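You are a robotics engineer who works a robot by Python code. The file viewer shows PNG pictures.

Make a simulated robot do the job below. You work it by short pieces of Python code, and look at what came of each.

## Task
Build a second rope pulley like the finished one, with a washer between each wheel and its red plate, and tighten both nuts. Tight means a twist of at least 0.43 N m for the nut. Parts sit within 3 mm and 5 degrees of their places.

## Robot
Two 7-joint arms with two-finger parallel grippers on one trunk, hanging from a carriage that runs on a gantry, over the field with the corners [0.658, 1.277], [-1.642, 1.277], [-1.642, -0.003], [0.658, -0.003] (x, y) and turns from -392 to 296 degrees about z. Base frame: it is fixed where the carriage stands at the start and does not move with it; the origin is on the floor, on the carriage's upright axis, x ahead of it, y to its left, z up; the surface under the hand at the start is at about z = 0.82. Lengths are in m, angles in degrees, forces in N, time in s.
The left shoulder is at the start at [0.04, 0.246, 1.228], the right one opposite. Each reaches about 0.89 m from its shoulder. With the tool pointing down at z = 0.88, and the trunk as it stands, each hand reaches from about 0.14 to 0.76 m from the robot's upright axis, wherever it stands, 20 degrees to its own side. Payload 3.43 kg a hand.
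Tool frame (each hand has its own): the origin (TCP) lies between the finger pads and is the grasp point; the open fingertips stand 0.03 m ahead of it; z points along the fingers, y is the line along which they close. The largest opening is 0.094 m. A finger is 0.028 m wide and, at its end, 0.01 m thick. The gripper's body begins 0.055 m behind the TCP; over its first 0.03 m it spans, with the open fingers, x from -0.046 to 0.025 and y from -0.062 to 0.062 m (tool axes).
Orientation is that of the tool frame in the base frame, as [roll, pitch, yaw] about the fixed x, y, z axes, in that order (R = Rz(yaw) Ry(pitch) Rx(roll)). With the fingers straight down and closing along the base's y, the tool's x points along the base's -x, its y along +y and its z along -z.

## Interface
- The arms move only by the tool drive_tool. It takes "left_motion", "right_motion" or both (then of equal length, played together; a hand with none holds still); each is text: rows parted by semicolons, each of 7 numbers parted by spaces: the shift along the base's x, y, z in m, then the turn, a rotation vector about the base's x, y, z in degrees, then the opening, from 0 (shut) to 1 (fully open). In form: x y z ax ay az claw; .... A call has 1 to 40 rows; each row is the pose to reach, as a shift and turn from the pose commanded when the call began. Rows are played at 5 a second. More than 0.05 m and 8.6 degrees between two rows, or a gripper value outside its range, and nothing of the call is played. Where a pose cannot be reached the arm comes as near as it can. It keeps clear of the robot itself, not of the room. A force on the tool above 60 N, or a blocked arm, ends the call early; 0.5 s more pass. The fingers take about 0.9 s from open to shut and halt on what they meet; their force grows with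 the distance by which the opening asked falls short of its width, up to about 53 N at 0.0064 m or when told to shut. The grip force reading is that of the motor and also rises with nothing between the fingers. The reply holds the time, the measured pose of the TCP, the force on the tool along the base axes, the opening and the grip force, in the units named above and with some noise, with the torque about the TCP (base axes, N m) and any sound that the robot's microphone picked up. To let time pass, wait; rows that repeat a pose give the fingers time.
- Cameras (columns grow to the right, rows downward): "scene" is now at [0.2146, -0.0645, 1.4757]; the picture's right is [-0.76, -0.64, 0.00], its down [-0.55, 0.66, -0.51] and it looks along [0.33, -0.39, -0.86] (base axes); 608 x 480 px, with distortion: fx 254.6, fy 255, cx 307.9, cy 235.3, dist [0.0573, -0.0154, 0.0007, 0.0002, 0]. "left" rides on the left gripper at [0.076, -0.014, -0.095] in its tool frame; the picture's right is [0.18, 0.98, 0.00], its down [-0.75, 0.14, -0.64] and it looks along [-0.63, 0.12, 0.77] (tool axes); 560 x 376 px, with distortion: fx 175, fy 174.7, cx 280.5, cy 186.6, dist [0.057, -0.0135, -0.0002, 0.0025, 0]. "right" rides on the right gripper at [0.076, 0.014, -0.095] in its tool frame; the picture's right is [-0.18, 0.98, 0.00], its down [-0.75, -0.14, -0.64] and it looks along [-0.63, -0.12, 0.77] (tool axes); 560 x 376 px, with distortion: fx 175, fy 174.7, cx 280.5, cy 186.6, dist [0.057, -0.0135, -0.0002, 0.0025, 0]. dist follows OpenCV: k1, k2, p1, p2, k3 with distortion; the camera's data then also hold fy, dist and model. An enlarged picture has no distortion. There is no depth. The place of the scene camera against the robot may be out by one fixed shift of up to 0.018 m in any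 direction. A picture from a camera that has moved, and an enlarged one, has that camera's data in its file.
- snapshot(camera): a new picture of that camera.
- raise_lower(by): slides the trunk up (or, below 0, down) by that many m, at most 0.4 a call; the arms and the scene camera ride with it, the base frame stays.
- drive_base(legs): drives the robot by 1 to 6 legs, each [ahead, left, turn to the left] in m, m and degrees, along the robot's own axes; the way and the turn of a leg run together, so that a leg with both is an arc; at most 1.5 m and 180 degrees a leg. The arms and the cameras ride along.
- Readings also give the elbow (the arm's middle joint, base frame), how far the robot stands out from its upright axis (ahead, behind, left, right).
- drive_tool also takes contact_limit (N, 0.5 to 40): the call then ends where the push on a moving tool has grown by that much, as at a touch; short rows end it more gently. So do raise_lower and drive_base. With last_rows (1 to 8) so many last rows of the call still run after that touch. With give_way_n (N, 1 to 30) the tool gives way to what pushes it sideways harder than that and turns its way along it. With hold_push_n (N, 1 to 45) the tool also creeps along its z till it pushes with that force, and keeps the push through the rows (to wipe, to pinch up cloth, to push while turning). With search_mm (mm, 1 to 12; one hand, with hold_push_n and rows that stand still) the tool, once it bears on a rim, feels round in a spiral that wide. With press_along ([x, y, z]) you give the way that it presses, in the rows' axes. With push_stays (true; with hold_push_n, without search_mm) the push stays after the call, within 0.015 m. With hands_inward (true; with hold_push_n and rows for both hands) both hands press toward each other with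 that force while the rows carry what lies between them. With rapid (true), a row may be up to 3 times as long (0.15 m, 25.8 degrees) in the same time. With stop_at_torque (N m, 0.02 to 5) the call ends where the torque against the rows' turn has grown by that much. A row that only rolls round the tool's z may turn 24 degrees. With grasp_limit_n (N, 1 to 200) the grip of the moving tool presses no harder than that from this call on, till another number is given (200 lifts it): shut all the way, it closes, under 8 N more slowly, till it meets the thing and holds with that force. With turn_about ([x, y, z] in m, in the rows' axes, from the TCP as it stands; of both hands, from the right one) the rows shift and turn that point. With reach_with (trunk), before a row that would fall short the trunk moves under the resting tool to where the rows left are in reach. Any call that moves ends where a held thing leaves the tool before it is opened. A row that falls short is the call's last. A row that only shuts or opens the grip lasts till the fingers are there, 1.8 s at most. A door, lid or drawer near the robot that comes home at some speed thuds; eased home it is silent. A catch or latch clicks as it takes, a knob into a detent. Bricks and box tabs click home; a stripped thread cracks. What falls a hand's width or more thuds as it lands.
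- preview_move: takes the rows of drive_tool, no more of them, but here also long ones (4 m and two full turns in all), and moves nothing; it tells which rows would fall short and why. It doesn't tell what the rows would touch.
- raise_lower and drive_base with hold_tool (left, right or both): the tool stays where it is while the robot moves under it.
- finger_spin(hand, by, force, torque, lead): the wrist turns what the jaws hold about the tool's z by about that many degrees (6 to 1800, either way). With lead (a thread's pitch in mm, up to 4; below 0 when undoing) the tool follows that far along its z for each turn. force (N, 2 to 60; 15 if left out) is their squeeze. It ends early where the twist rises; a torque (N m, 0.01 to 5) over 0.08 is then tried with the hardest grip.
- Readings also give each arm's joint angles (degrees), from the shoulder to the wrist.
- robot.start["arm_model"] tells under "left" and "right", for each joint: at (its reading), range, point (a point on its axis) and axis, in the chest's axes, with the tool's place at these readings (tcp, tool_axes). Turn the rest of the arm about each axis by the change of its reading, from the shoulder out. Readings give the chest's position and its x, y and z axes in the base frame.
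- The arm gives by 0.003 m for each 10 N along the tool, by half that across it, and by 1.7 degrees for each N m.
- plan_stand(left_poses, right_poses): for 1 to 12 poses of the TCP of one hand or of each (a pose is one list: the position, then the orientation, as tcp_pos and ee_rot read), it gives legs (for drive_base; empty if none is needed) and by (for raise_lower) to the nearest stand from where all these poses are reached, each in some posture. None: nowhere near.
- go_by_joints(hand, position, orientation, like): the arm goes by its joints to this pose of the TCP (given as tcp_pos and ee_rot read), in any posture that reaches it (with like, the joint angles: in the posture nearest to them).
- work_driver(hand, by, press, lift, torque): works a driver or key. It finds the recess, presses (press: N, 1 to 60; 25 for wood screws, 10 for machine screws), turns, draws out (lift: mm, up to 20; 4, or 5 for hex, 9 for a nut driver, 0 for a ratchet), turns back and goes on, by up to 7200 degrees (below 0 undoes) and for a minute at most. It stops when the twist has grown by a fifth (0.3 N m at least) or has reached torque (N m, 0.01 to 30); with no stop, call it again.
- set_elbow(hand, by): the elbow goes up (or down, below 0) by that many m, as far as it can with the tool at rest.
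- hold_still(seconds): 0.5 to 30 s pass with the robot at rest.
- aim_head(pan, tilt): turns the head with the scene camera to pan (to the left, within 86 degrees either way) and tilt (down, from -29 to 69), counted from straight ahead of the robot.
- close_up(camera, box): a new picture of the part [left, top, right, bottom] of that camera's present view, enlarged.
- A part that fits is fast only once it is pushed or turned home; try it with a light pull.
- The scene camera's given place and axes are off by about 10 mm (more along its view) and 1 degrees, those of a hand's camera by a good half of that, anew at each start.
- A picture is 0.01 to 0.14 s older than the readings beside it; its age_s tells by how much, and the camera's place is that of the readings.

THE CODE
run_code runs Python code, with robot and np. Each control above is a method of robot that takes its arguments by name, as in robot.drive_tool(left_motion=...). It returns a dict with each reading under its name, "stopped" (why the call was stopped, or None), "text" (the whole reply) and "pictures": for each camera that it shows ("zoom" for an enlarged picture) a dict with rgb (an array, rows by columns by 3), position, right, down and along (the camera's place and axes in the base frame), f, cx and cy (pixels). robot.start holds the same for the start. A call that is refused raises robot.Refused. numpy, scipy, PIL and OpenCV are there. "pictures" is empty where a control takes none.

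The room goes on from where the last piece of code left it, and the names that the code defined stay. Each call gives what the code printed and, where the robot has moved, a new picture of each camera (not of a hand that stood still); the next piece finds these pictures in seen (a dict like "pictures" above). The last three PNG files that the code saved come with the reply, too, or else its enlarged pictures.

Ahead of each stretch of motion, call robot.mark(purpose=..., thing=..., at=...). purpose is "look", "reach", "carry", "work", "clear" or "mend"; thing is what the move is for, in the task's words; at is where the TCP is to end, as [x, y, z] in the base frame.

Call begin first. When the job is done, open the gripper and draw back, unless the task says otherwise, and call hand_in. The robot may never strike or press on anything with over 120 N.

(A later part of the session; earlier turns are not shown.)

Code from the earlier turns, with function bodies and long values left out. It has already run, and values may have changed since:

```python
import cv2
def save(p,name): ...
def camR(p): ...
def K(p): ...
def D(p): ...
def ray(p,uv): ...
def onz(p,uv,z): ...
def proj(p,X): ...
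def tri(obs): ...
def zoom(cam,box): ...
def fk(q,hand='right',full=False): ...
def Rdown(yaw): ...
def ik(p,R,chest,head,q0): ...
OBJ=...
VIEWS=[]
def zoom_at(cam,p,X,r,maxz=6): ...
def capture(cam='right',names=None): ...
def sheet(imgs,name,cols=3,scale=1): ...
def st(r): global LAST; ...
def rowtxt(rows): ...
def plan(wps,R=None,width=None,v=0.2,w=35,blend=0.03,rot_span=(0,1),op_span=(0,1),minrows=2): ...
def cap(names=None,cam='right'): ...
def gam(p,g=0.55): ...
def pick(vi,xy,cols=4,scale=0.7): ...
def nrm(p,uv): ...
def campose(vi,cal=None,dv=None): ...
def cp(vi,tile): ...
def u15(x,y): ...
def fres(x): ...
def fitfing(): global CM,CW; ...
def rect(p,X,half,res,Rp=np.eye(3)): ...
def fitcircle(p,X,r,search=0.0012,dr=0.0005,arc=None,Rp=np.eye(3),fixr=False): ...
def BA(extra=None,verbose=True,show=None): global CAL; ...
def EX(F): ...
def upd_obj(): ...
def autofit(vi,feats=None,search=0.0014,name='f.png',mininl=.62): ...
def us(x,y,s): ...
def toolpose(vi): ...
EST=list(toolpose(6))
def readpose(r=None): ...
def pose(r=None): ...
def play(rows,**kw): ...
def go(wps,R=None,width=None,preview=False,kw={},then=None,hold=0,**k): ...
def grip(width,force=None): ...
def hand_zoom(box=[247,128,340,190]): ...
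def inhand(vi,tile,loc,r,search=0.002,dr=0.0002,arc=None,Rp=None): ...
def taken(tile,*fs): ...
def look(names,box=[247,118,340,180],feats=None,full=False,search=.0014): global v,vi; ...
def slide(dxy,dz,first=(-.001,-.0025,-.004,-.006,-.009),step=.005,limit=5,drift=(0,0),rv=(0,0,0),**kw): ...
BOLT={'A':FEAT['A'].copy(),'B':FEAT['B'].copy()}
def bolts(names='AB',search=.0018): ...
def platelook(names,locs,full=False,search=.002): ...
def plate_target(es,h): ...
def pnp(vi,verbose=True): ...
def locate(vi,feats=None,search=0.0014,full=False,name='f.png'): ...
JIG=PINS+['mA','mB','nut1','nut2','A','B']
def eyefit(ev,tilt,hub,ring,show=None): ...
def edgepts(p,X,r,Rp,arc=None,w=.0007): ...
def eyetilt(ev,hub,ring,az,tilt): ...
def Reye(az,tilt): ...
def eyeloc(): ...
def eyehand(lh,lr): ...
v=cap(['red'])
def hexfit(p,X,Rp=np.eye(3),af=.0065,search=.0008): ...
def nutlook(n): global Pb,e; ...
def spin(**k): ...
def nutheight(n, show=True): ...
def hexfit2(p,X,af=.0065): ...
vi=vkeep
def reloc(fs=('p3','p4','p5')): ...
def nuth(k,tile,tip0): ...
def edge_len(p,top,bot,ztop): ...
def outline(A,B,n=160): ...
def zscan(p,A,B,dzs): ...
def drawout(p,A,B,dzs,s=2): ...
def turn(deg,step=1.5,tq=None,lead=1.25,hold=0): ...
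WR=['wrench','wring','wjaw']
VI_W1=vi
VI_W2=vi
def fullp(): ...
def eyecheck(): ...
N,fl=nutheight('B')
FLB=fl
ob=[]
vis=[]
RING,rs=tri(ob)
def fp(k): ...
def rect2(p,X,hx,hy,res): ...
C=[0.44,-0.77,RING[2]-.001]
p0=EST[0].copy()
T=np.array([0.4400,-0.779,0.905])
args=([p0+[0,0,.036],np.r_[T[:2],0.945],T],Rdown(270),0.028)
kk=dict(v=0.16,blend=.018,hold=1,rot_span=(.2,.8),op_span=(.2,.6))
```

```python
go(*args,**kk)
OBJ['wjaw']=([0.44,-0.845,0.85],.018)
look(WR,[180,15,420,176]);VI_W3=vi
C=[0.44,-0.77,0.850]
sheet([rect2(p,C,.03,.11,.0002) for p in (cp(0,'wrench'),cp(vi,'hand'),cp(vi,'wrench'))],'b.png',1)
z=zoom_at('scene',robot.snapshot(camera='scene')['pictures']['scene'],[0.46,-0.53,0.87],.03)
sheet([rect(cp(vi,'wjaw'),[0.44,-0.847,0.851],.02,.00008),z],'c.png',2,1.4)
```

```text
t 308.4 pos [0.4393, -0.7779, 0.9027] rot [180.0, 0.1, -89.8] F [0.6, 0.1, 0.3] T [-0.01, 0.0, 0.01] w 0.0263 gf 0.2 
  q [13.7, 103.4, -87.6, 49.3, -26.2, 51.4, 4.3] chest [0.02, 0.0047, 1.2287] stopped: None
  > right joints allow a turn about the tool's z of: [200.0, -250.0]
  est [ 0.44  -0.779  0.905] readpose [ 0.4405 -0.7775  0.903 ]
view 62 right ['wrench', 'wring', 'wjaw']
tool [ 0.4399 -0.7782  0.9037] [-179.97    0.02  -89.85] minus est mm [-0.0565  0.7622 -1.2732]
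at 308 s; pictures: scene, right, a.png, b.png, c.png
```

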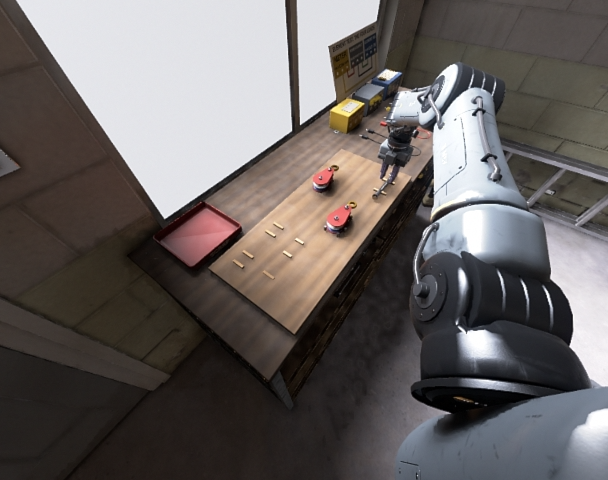

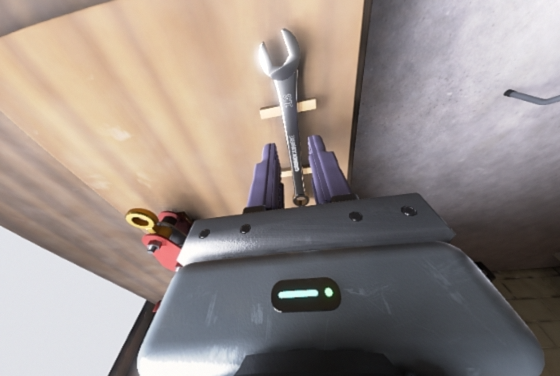

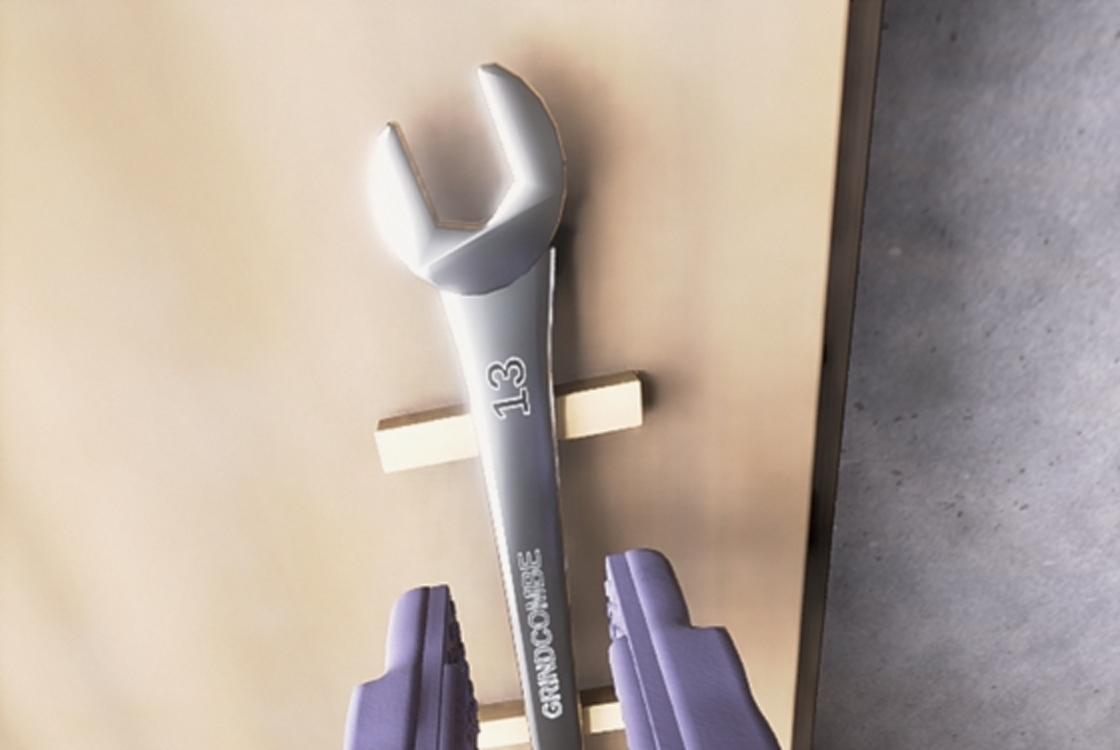

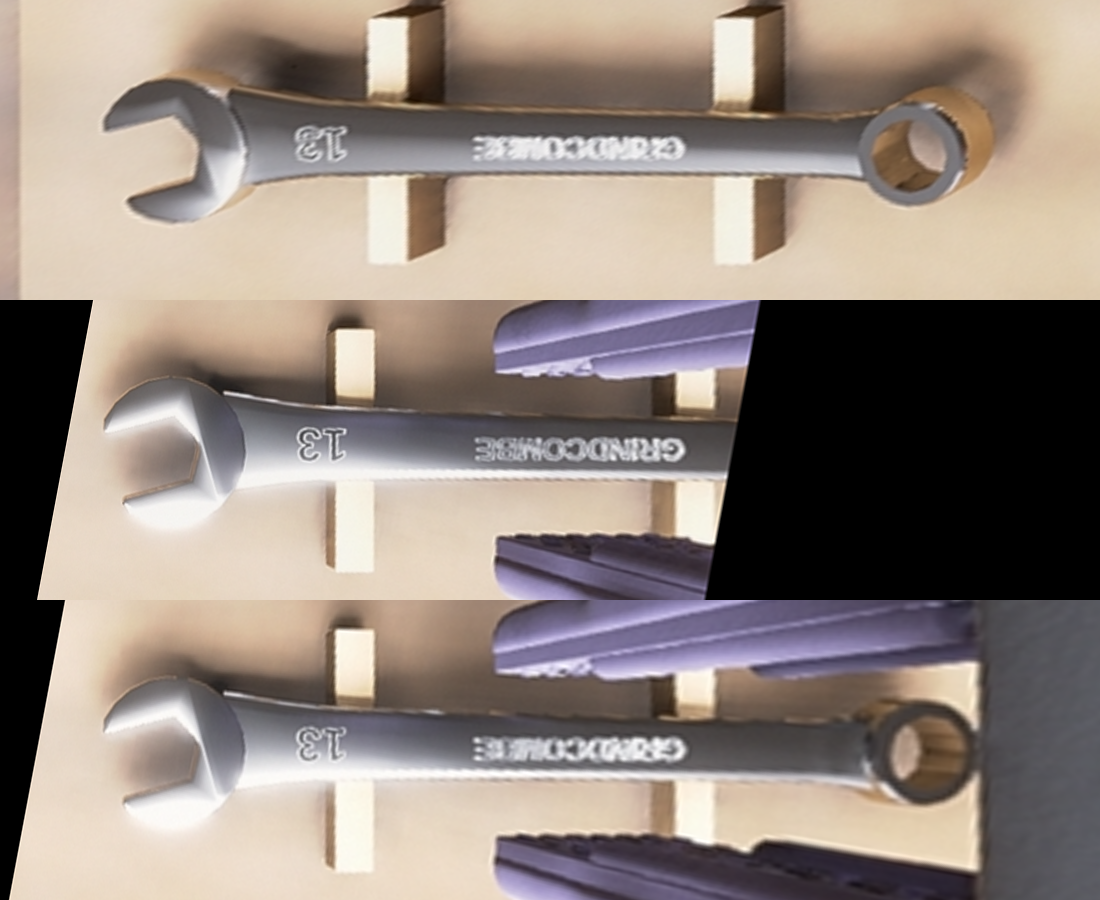

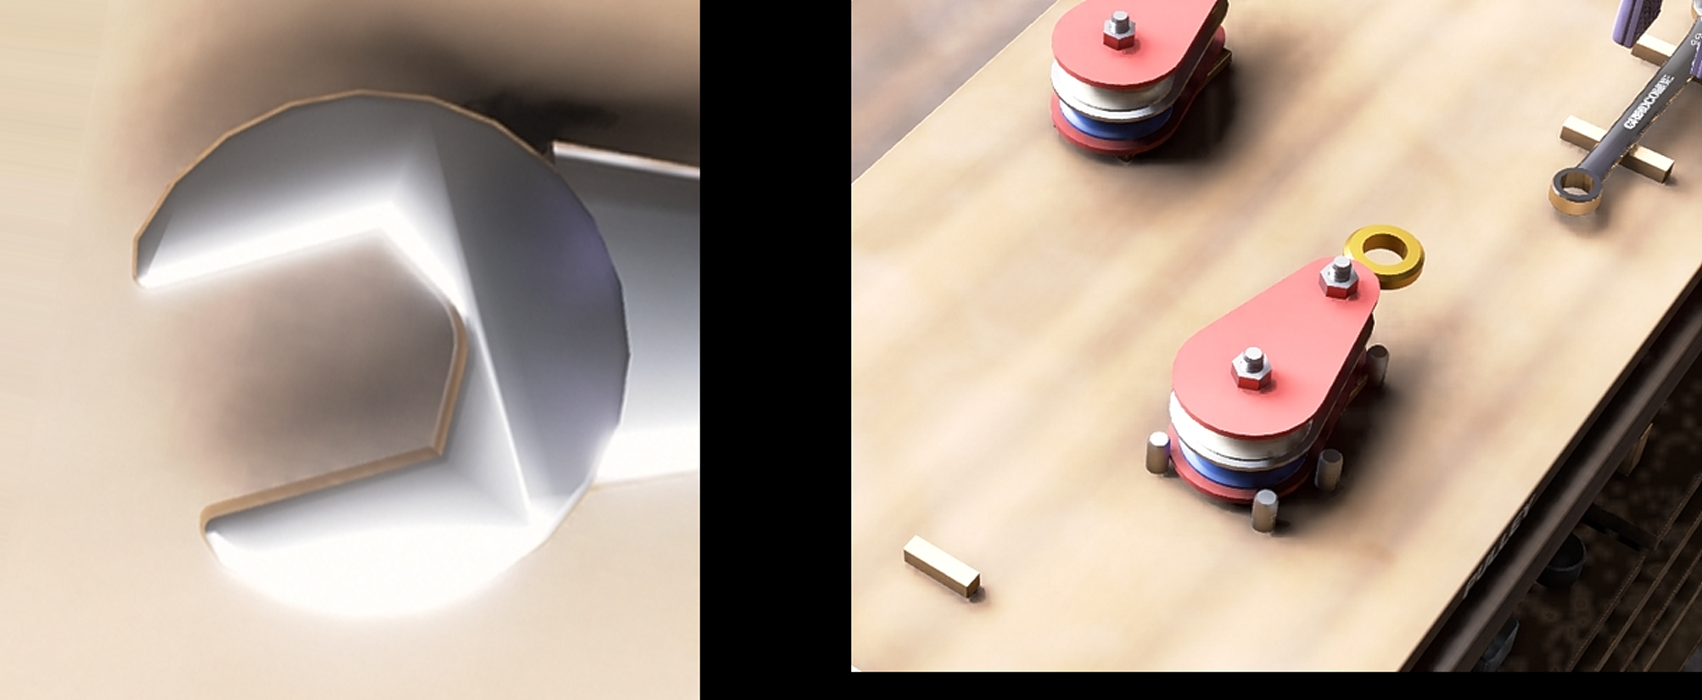

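```python
WG=np.array([0.4391,-0.782,0.8725]);WRot=Rdown(269.1)
go([WG],WRot,0.024,v=0.05,then=0,kw=dict(grasp_limit_n=200))
look(WR,[200,25,400,159]);VI_W4=vi;WG_read=readpose();WG_est=[EST[0].copy(),EST[1].copy()]
sheet([rect2(p,C,.03,.11,.0002) for p in (cp(VI_W3,'hand'),cp(vi,'hand'))],'b.png',1)
def handrect(k,tile,loc,half,res):
    a,b=toolpose(k);return rect(cp(k,tile),a+b@np.array(loc),half,res,b@np.diag([-1,1,-1.]))
def jawzoom():
    a,b=toolpose(vi);v['z']['jaw']=zoom_at('right',fullp(),a+b@[.07,0,.0215],.019)
jawzoom()
sheet([handrect(vi,'jaw',[.066,0,.0215],.02,.00005)],'c.png',1)
```

```text
t 310.1 pos [0.4388, -0.7827, 0.8713] rot [180.0, 0.2, -90.9] F [-0.2, -0.2, -0.9] T [-0.02, 0.0, 0.0] w 0.0129 gf 52.5 
  q [16.3, 98.5, -91.9, 44.3, -23.6, 51.8, 6.6] chest [0.02, 0.0047, 1.2286] stopped: None
  > right_mean force: [0.26, 0.35, -0.4]
  > right joints allow a turn about the tool's z of: [190.0, -240.0]
  est [ 0.4391 -0.782   0.8725] readpose [ 0.4401 -0.7823  0.8723]
view 63 right ['wrench', 'wring', 'wjaw']
tool [ 0.4392 -0.7825  0.8729] [179.95   0.13 -90.78] minus est mm [ 0.0567 -0.4738  0.3669]
at 310 s; pictures: scene, right, a.png, b.png, c.png
```

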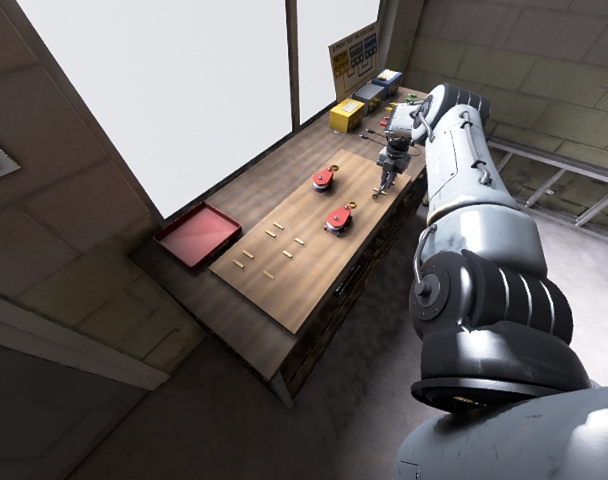

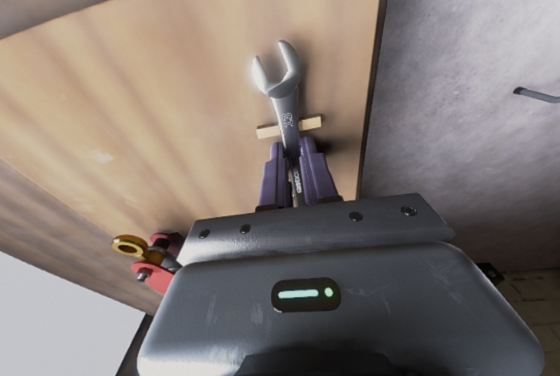

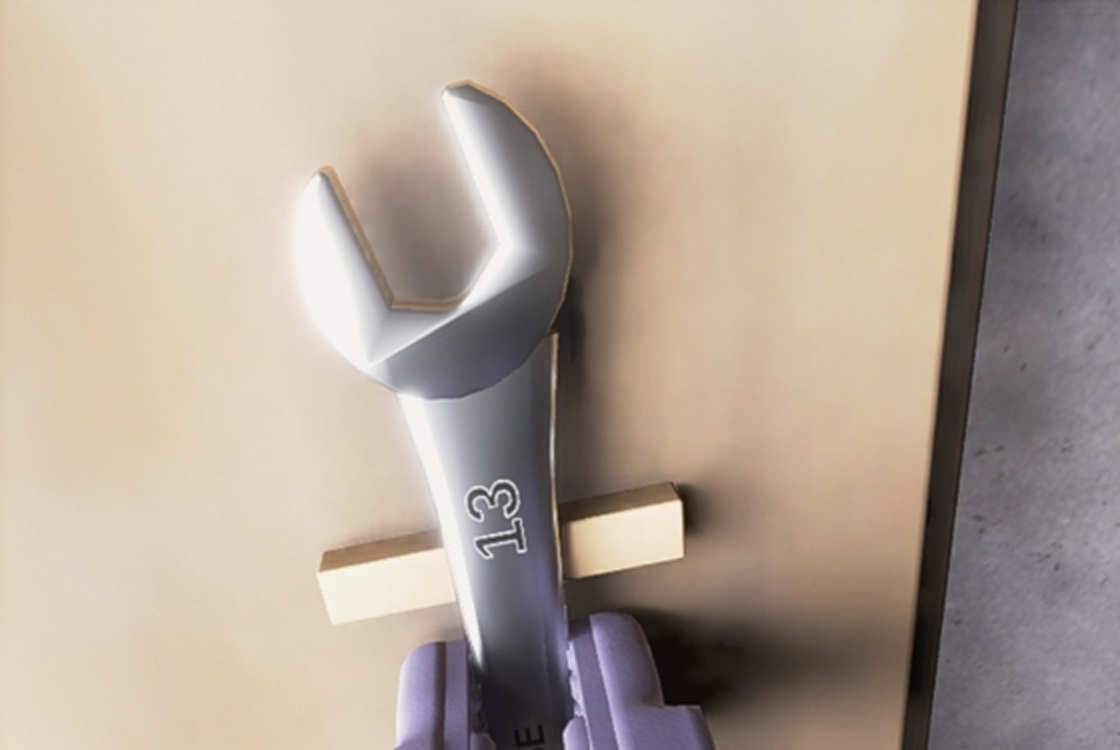

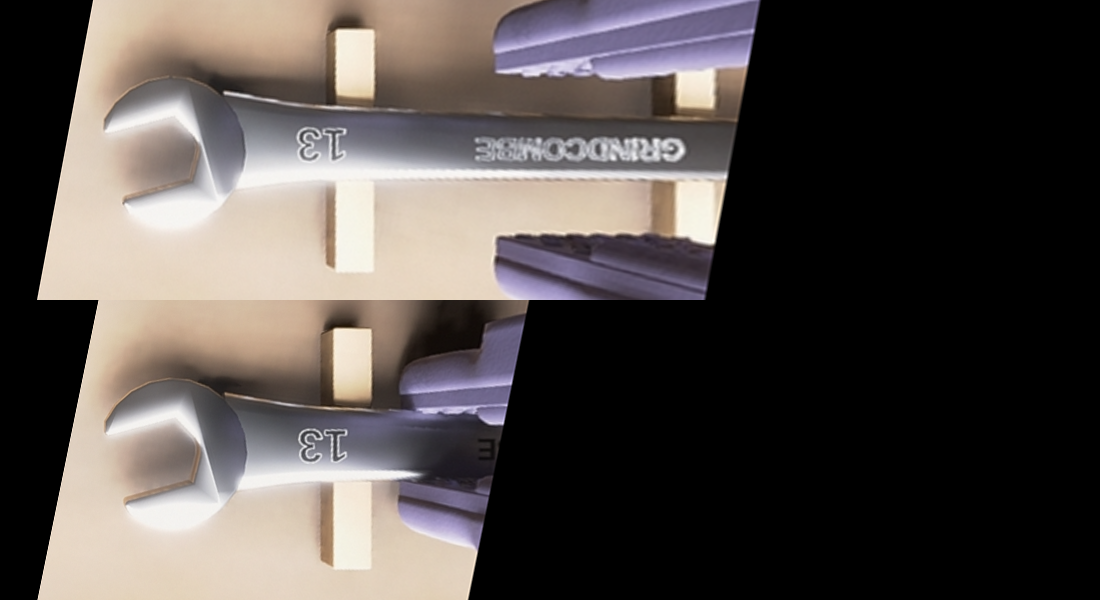

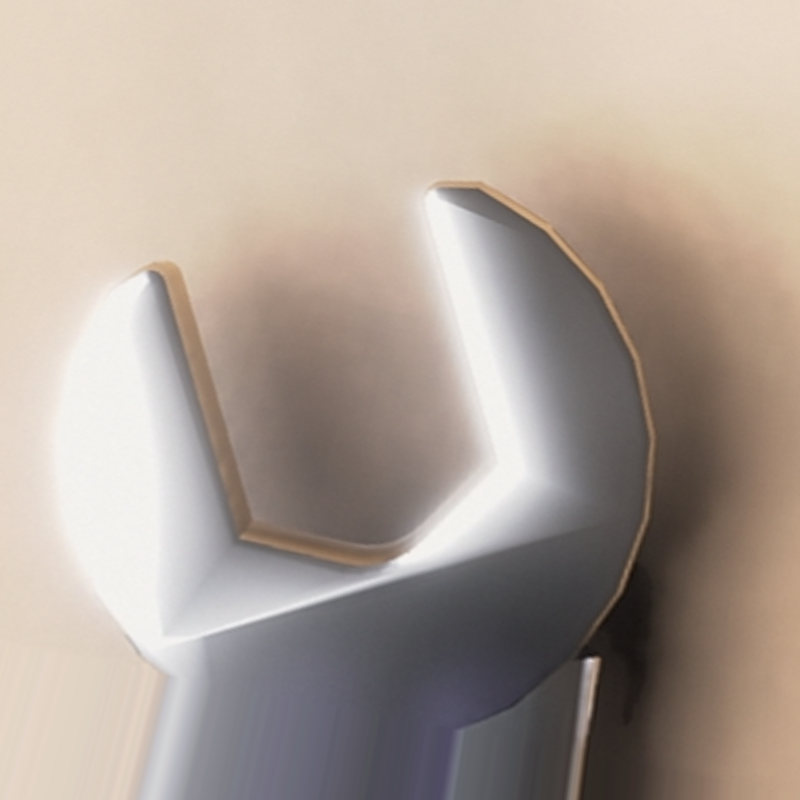

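```python
J=np.array([.0648,-.00263,.0245]);JA=15.2
def spanner_pose(nut,flats,back,z):
    sd=(flats+90);sd=sd+60*np.round((382-sd)/60);R=Rdown(sd-JA);u=np.array([np.cos(np.radians(sd)),np.sin(np.radians(sd)),0])
    return np.r_[nut[:2],z]-u*back-R@J,R,sd
BOLT['B']=np.array([0.4787,-0.5570,0.8965])
T,R,sd=spanner_pose(BOLT['B'],FLB,.020,.8872+.008);print(T,sd)
robot.mark(purpose='carry',thing='spanner',at=list(spanner_pose(BOLT['B'],FLB,0,.8872)[0]))
p0=EST[0].copy()
args=([p0+[0,0,.075],np.r_[T[:2],.948],T],R);kk=dict(v=0.12,w=36,blend=.025,rot_span=(.15,.88),hold=1)
go(*args,preview=True,**kk)
go(*args,**kk)
def wlook():
    look(JIG,[200,15,400,149]);a,b=toolpose(vi);v['z']['jaw']=zoom_at('right',fullp(),a+b@[.073,-.004,.0215],.022)
    sheet([handrect(vi,'jaw',[.074,0,.0215],.02,.00005)],'c.png',1)
wlook()
```

```text
[ 0.3963 -0.5758  0.9197] 382.705270382257
26 every row is in reach
t 315.7 pos [0.3971, -0.5759, 0.9191] rot [-179.9, -0.2, 7.1] F [0.1, -0.2, -1.2] T [0.02, 0.0, 0.0] w 0.0129 gf 53.1 
  q [-6.1, 131.8, -79.4, 108.7, -1.9, 22.8, -65.8] chest [0.02, 0.0046, 1.2286] stopped: None
  > right joints allow a turn about the tool's z of: [260.0, -120.0]
  est [ 0.3963 -0.5758  0.9197] readpose [ 0.3976 -0.5758  0.9197]
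view 64 right ['p1', 'p2', 'p6', 'A', 'B']
dv [ 0.3434  0.0544 -0.0402] [ 0.0011 -0.0096 -0.0038] {'p1': 0.0}
tool [ 0.3969 -0.5757  0.9189] [-179.87   -0.07    7.11] minus est mm [ 0.5277  0.061  -0.7948]
at 316 s; pictures: scene, right, f.png, a.png, c.png
```

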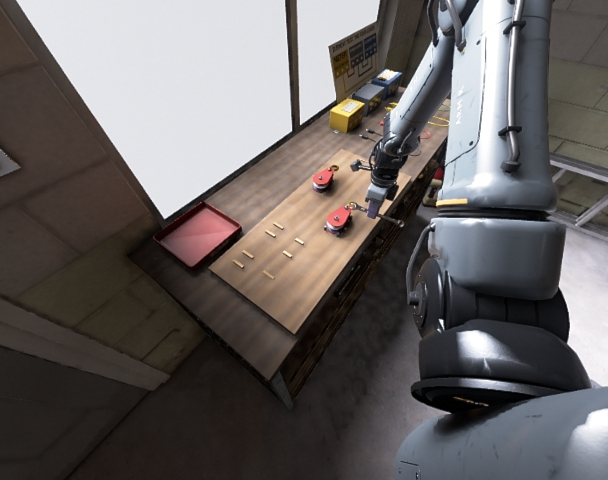

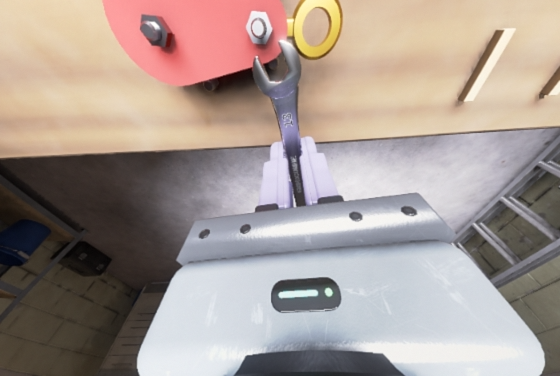

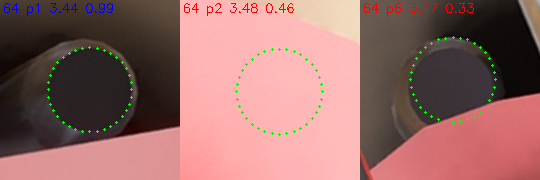

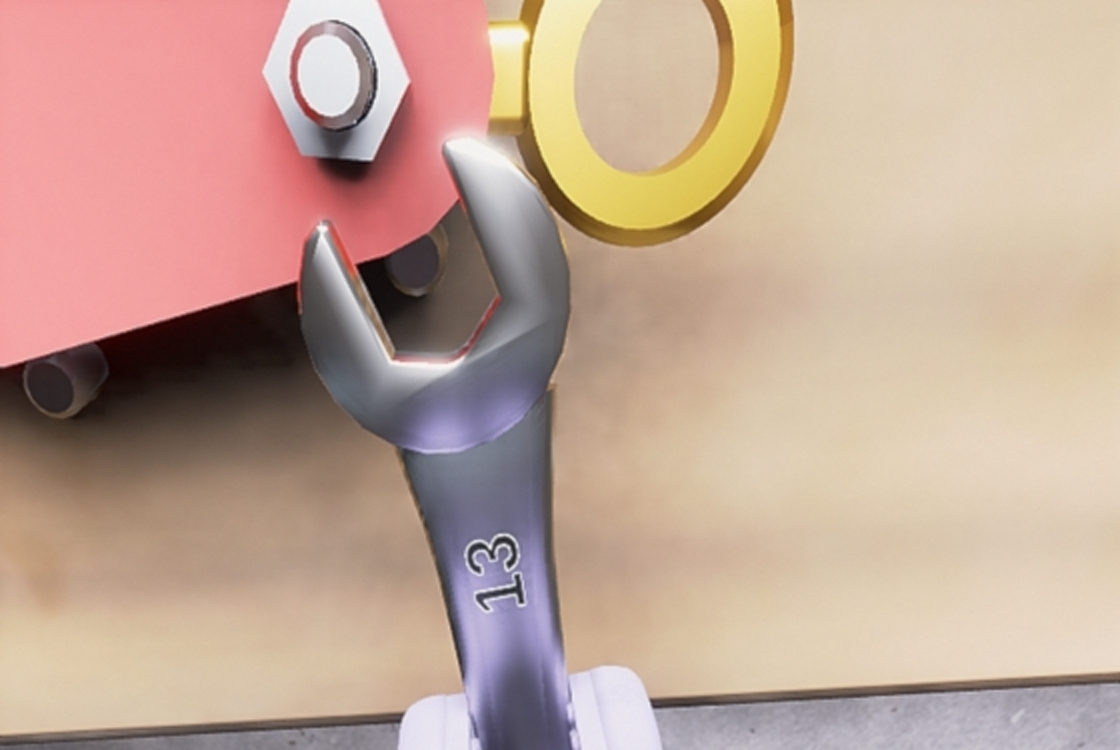

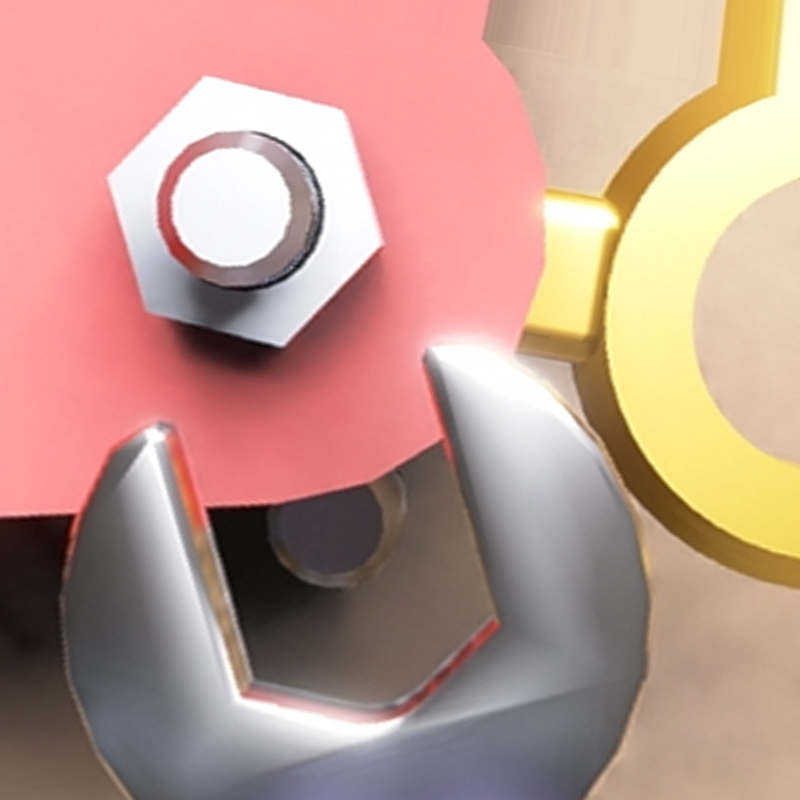

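```python
NZ={'A':.8900,'B':.8892}
def nutpos(n,tile=None):
    p=cp(vi,tile or n);eb=fitcircle(p,np.r_[BOLT[n][:2],.8965],.003,.003,.0001);X=np.r_[eb['C'][:2],NZ[n]];x,vv=hexfit(p,X)
    print('nut',n,'tip',eb['C'],'r %.2f inl %.2f'%(eb['r']*1000,eb['inl']),'hex off',x[:2],'flats %.1f af %.2f'%(x[2]%60,x[3]));BOLT[n]=eb['C'];return X,x[2]%60,vv
def jawrel(n):
    X,fl,vv=nutpos(n);a,b=toolpose(vi);Jw=a+b@J;yaw=np.degrees(np.arctan2(b[1,0],b[0,0]));s=np.radians(yaw+JA);u=np.array([np.cos(s),np.sin(s)]);d=(X-Jw)[:2]
    print('nut ahead %.2f  left %.2f  jaw z %.4f  slot-flats angle %.1f'%(d@u*1000,(u[0]*d[1]-u[1]*d[0])*1000,Jw[2],(yaw+JA-90-fl+30)%60-30));sheet([vv],'b.png');return X,fl
XA,fa,_=nutpos('A');X,fl=jawrel('B');print(np.linalg.norm(BOLT['A']-BOLT['B']))
T,R,sd=spanner_pose(X,fl,.019,.8872)
go([T],R,v=0.02,kw=dict(contact_limit=3),hold=1)
wlook();X,fl=jawrel('B')
```

```text
nut A tip [ 0.4807 -0.4973  0.8965] r 2.95 inl 0.81 hex off [0.017  0.0476] flats 53.1 af 6.47
nut B tip [ 0.4788 -0.5568  0.8965] r 2.99 inl 1.00 hex off [-0.0019 -0.0191] flats 53.0 af 6.53
nut ahead 19.72  left 0.76  jaw z 0.8945  slot-flats angle -0.6
0.0596249906006022
t 316.8 pos [0.3965, -0.5756, 0.9114] rot [-179.9, -0.1, 8.0] F [0.4, -0.7, 0.2] T [0.01, 0.0, -0.02] w 0.0129 gf 52.9 
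  q [-6.5, 130.7, -79.2, 108.3, -1.7, 22.2, -66.7] chest [0.02, 0.0047, 1.2286] stopped: None
  > right joints allow a turn about the tool's z of: [260.0, -130.0]
  est [ 0.3975 -0.5756  0.9117] readpose [ 0.3973 -0.5752  0.912 ]
view 65 right ['p1', 'p2', 'p6', 'A', 'B']
dv [ 0.0745 -0.8431 -0.266 ] [-0.0249 -0.0032  0.0017] {'p1': 0.01, 'p6': 0.0}
tool [ 0.3967 -0.5755  0.9121] [-179.87   -0.06    8.04] minus est mm [-0.7544  0.1284  0.3966]
nut B tip [ 0.4788 -0.5569  0.8965] r 3.00 inl 1.00 hex off [-0.0033 -0.0276] flats 53.0 af 6.55
nut ahead 19.49  left -0.95  jaw z 0.8877  slot-flats angle 0.2
at 317 s; pictures: scene, right, a.png, c.png, b.png
```

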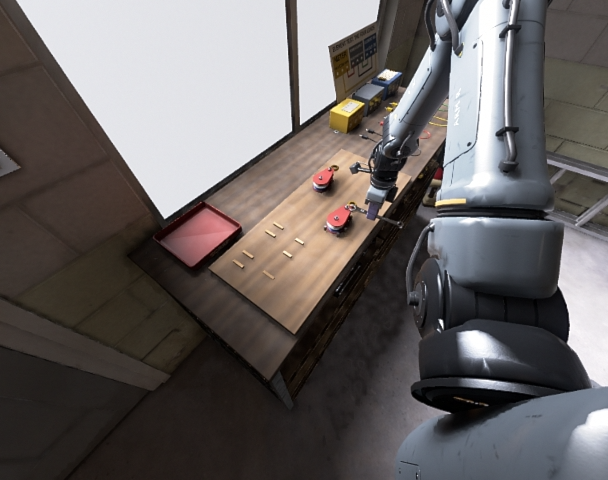

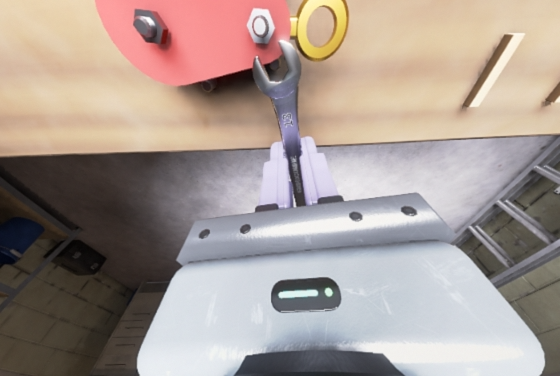

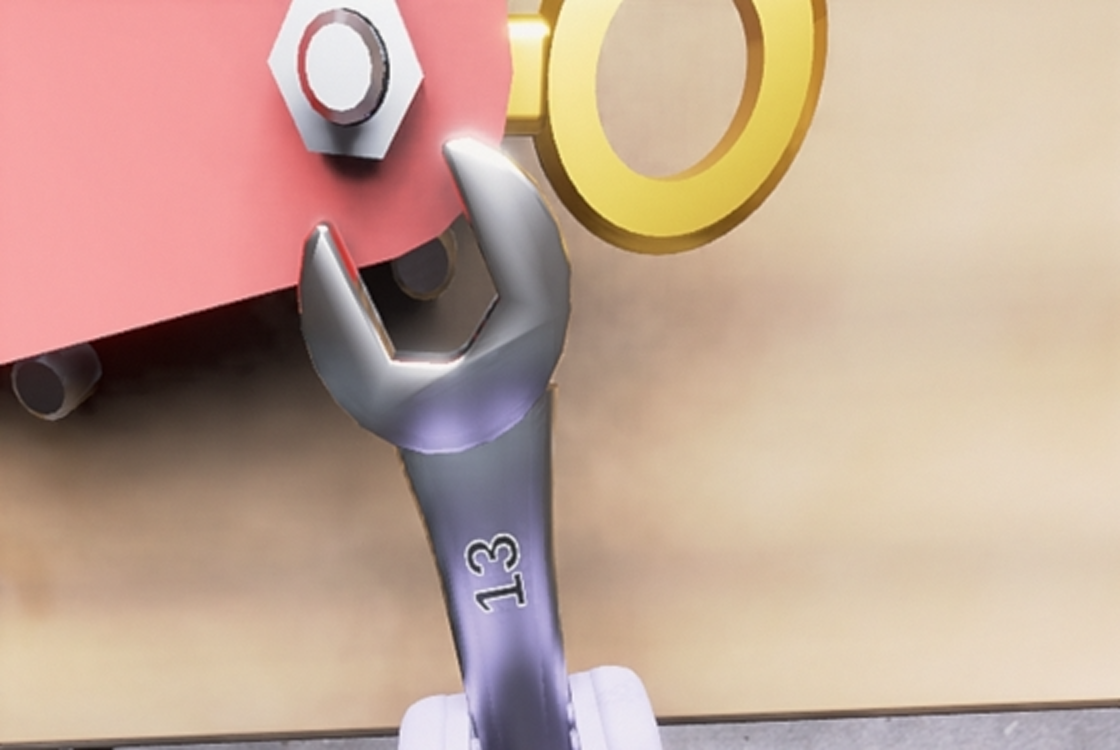

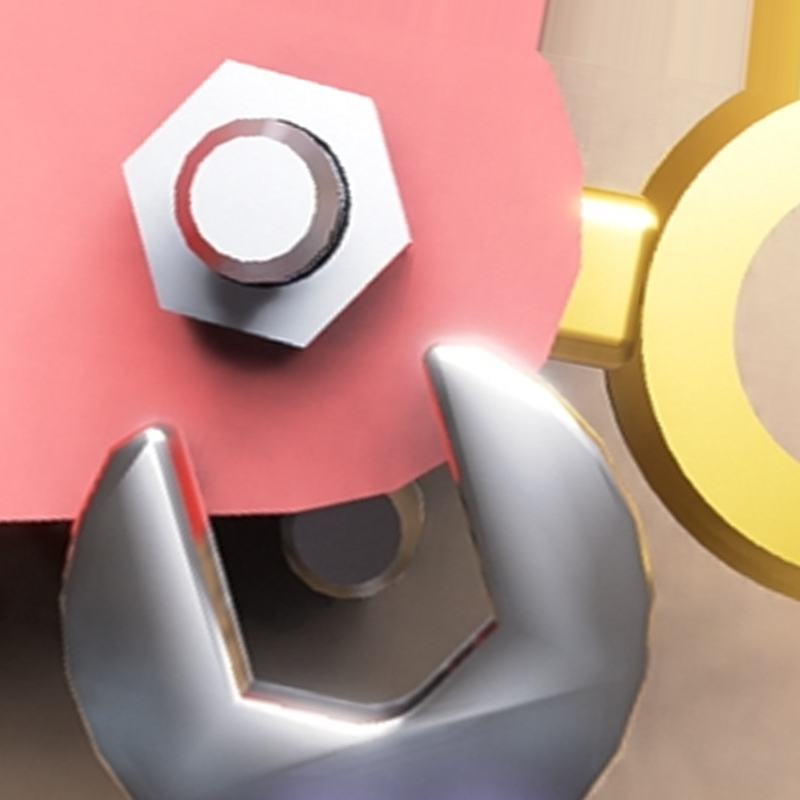

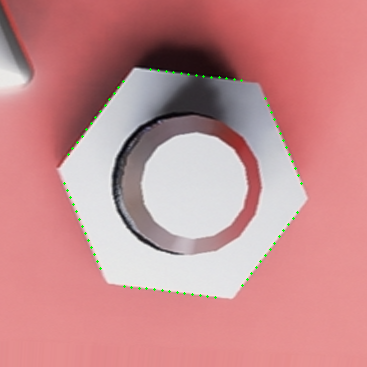

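```python
def jawaxes():
    b=EST[1];s=np.arctan2(b[1,0],b[0,0])+np.radians(JA);return np.array([np.cos(s),np.sin(s),0]),np.array([-np.sin(s),np.cos(s),0])
def jawslide(ahead,left,dz=0,limit=5):
    u,l=jawaxes();ds=[d for d in (.0005,.0015,.003,.005,.0075,.010,.0125,.015,.017,.019,.021) if d<ahead-.0005]+[ahead]
    return play([np.r_[u*d+l*left+[0,0,dz],0,0,0,0] for d in ds],contact_limit=limit)
jawslide(.0190,-.0008,-.0005)
wlook();X,fl=jawrel('B')
```

```text
t 319.2 pos [0.4153, -0.5691, 0.9103] rot [-179.8, 0.0, 8.0] F [-0.1, -0.4, -0.7] T [-0.01, 0.05, 0.02] w 0.0129 gf 53.0 
  q [-7.4, 130.3, -75.6, 107.3, -3.8, 22.7, -65.3] chest [0.0199, 0.0047, 1.2287] stopped: None
  > right joints allow a turn about the tool's z of: [260.0, -130.0]
  est [ 0.4145 -0.5687  0.9116] readpose [ 0.4158 -0.5689  0.9115]
view 66 right ['p1', 'p2', 'p3', 'p5', 'p6', 'A', 'B']
dv [-1.082   0.4144 -0.0377] [0.0109 0.0284 0.0004] {'p5': 0.01}
tool [ 0.4146 -0.569   0.9119] [-179.71    0.08    8.05] minus est mm [ 0.1073 -0.2885  0.3385]
nut B tip [ 0.4791 -0.557   0.8965] r 3.00 inl 0.96 hex off [-0.022   0.0082] flats 53.2 af 6.53
nut ahead 0.77  left -0.07  jaw z 0.8874  slot-flats angle 0.1
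at 319 s; pictures: scene, right, a.png, c.png, b.png
```

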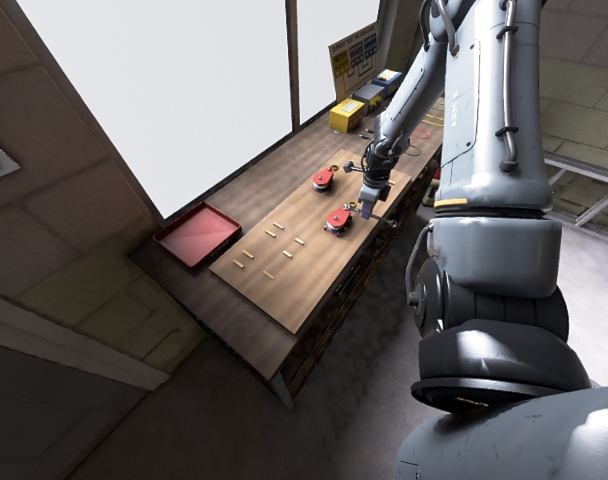

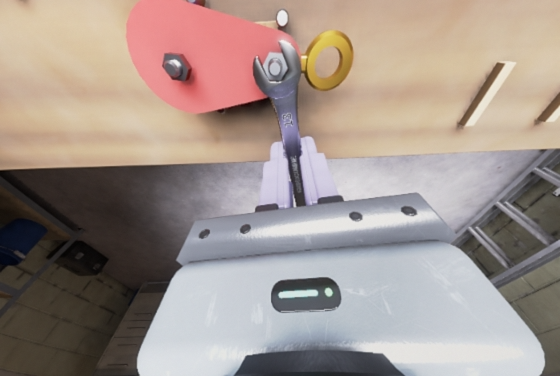

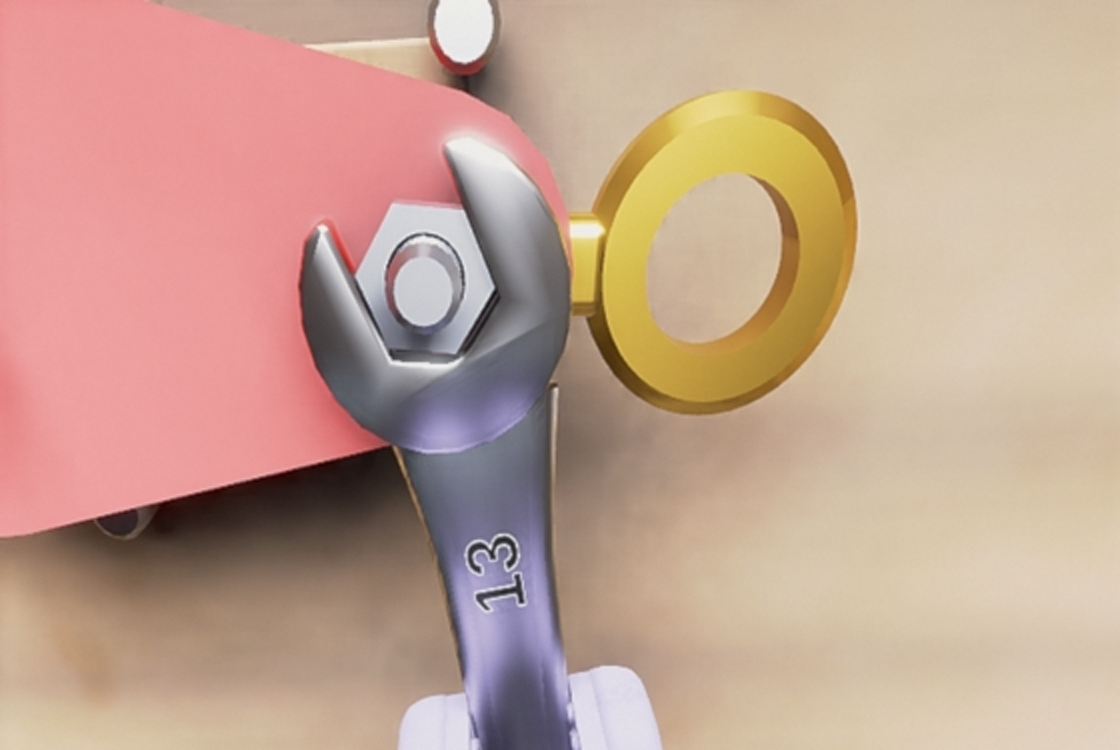

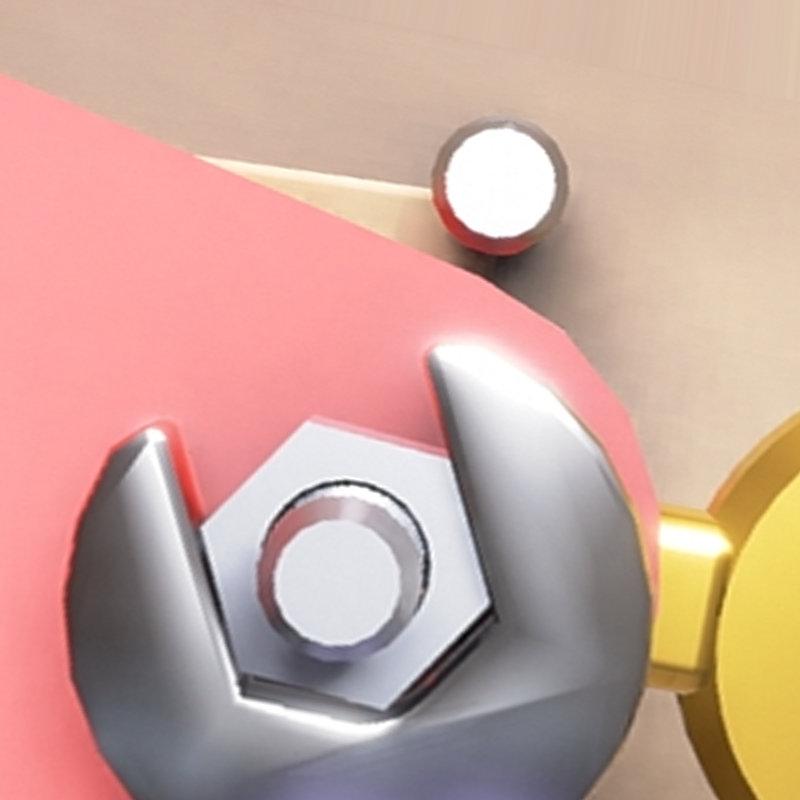

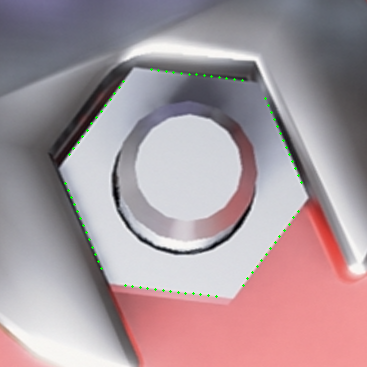

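```python
def twist(r,X):
    F=np.array(r.get('right_mean force',r['right_ft_force']));T=np.array(r['right_ft_torque']);d=EST[0]-X
    t=(T+np.cross(d,F))[2];print('  twist at nut %.3f  (T %.2f, lever part %.3f)'%(t,T[2],t-T[2]));return t
def wturn(X,deg,step=.6,tq=None,hold=2):
    p0,R0=pose();d=X-p0;n=int(np.ceil(abs(deg)/step));rows=[[0,0,0,0,0,-a,0] for a in np.arange(1,n+1)*deg/n];rows+=[rows[-1]]*hold
    r=robot.drive_tool(right_motion=rowtxt(rows),turn_about=[float(x) for x in d],**({} if tq is None else dict(stop_at_torque=tq)));st(r);EST[:]=readpose();return twist(r,X)
robot.mark(purpose='work',thing='second nut',at=list(EST[0]+[0,.012,0]))
wturn(X,10,.6,0.55)
wlook();X,fl=jawrel('B');XA,fa,_=nutpos('A')
```

```text
t 324.2 pos [0.4134, -0.5589, 0.911] rot [179.8, -0.1, -1.1] F [-3.2, -3.1, 1.5] T [0.03, 0.13, 0.42] w 0.013 gf 52.9 
  q [-5.4, 130.7, -75.1, 109.5, -6.3, 21.1, -56.4] chest [0.0198, 0.0042, 1.2287] stopped: None
  > right_mean force: [-1.95, -2.74, 0.59]
  > right joints allow a turn about the tool's z of: [250.0, -140.0]
  twist at nut 0.597  (T 0.42, lever part 0.177)
view 67 right ['p1', 'p2', 'p3', 'p4', 'p5', 'p6', 'A', 'B']
dv [-0.6101 -0.4476  0.3335] [-0.0095  0.0152  0.0353] {'p4': 0.05, 'p5': 0.05}
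tool [ 0.4131 -0.5587  0.9122] [179.9    0.05  -1.26] minus est mm [-0.5671 -0.3197  0.4544]
nut B tip [ 0.4788 -0.5569  0.8965] r 2.99 inl 0.96 hex off [-0.0102  0.0023] flats 47.7 af 6.53
nut ahead 0.97  left 0.37  jaw z 0.8876  slot-flats angle -3.7
nut A tip [ 0.481  -0.4971  0.8965] r 2.96 inl 0.85 hex off [-0.0235 -0.0031] flats 52.3 af 6.51
at 324 s; pictures: scene, right, a.png, c.png, b.png
```

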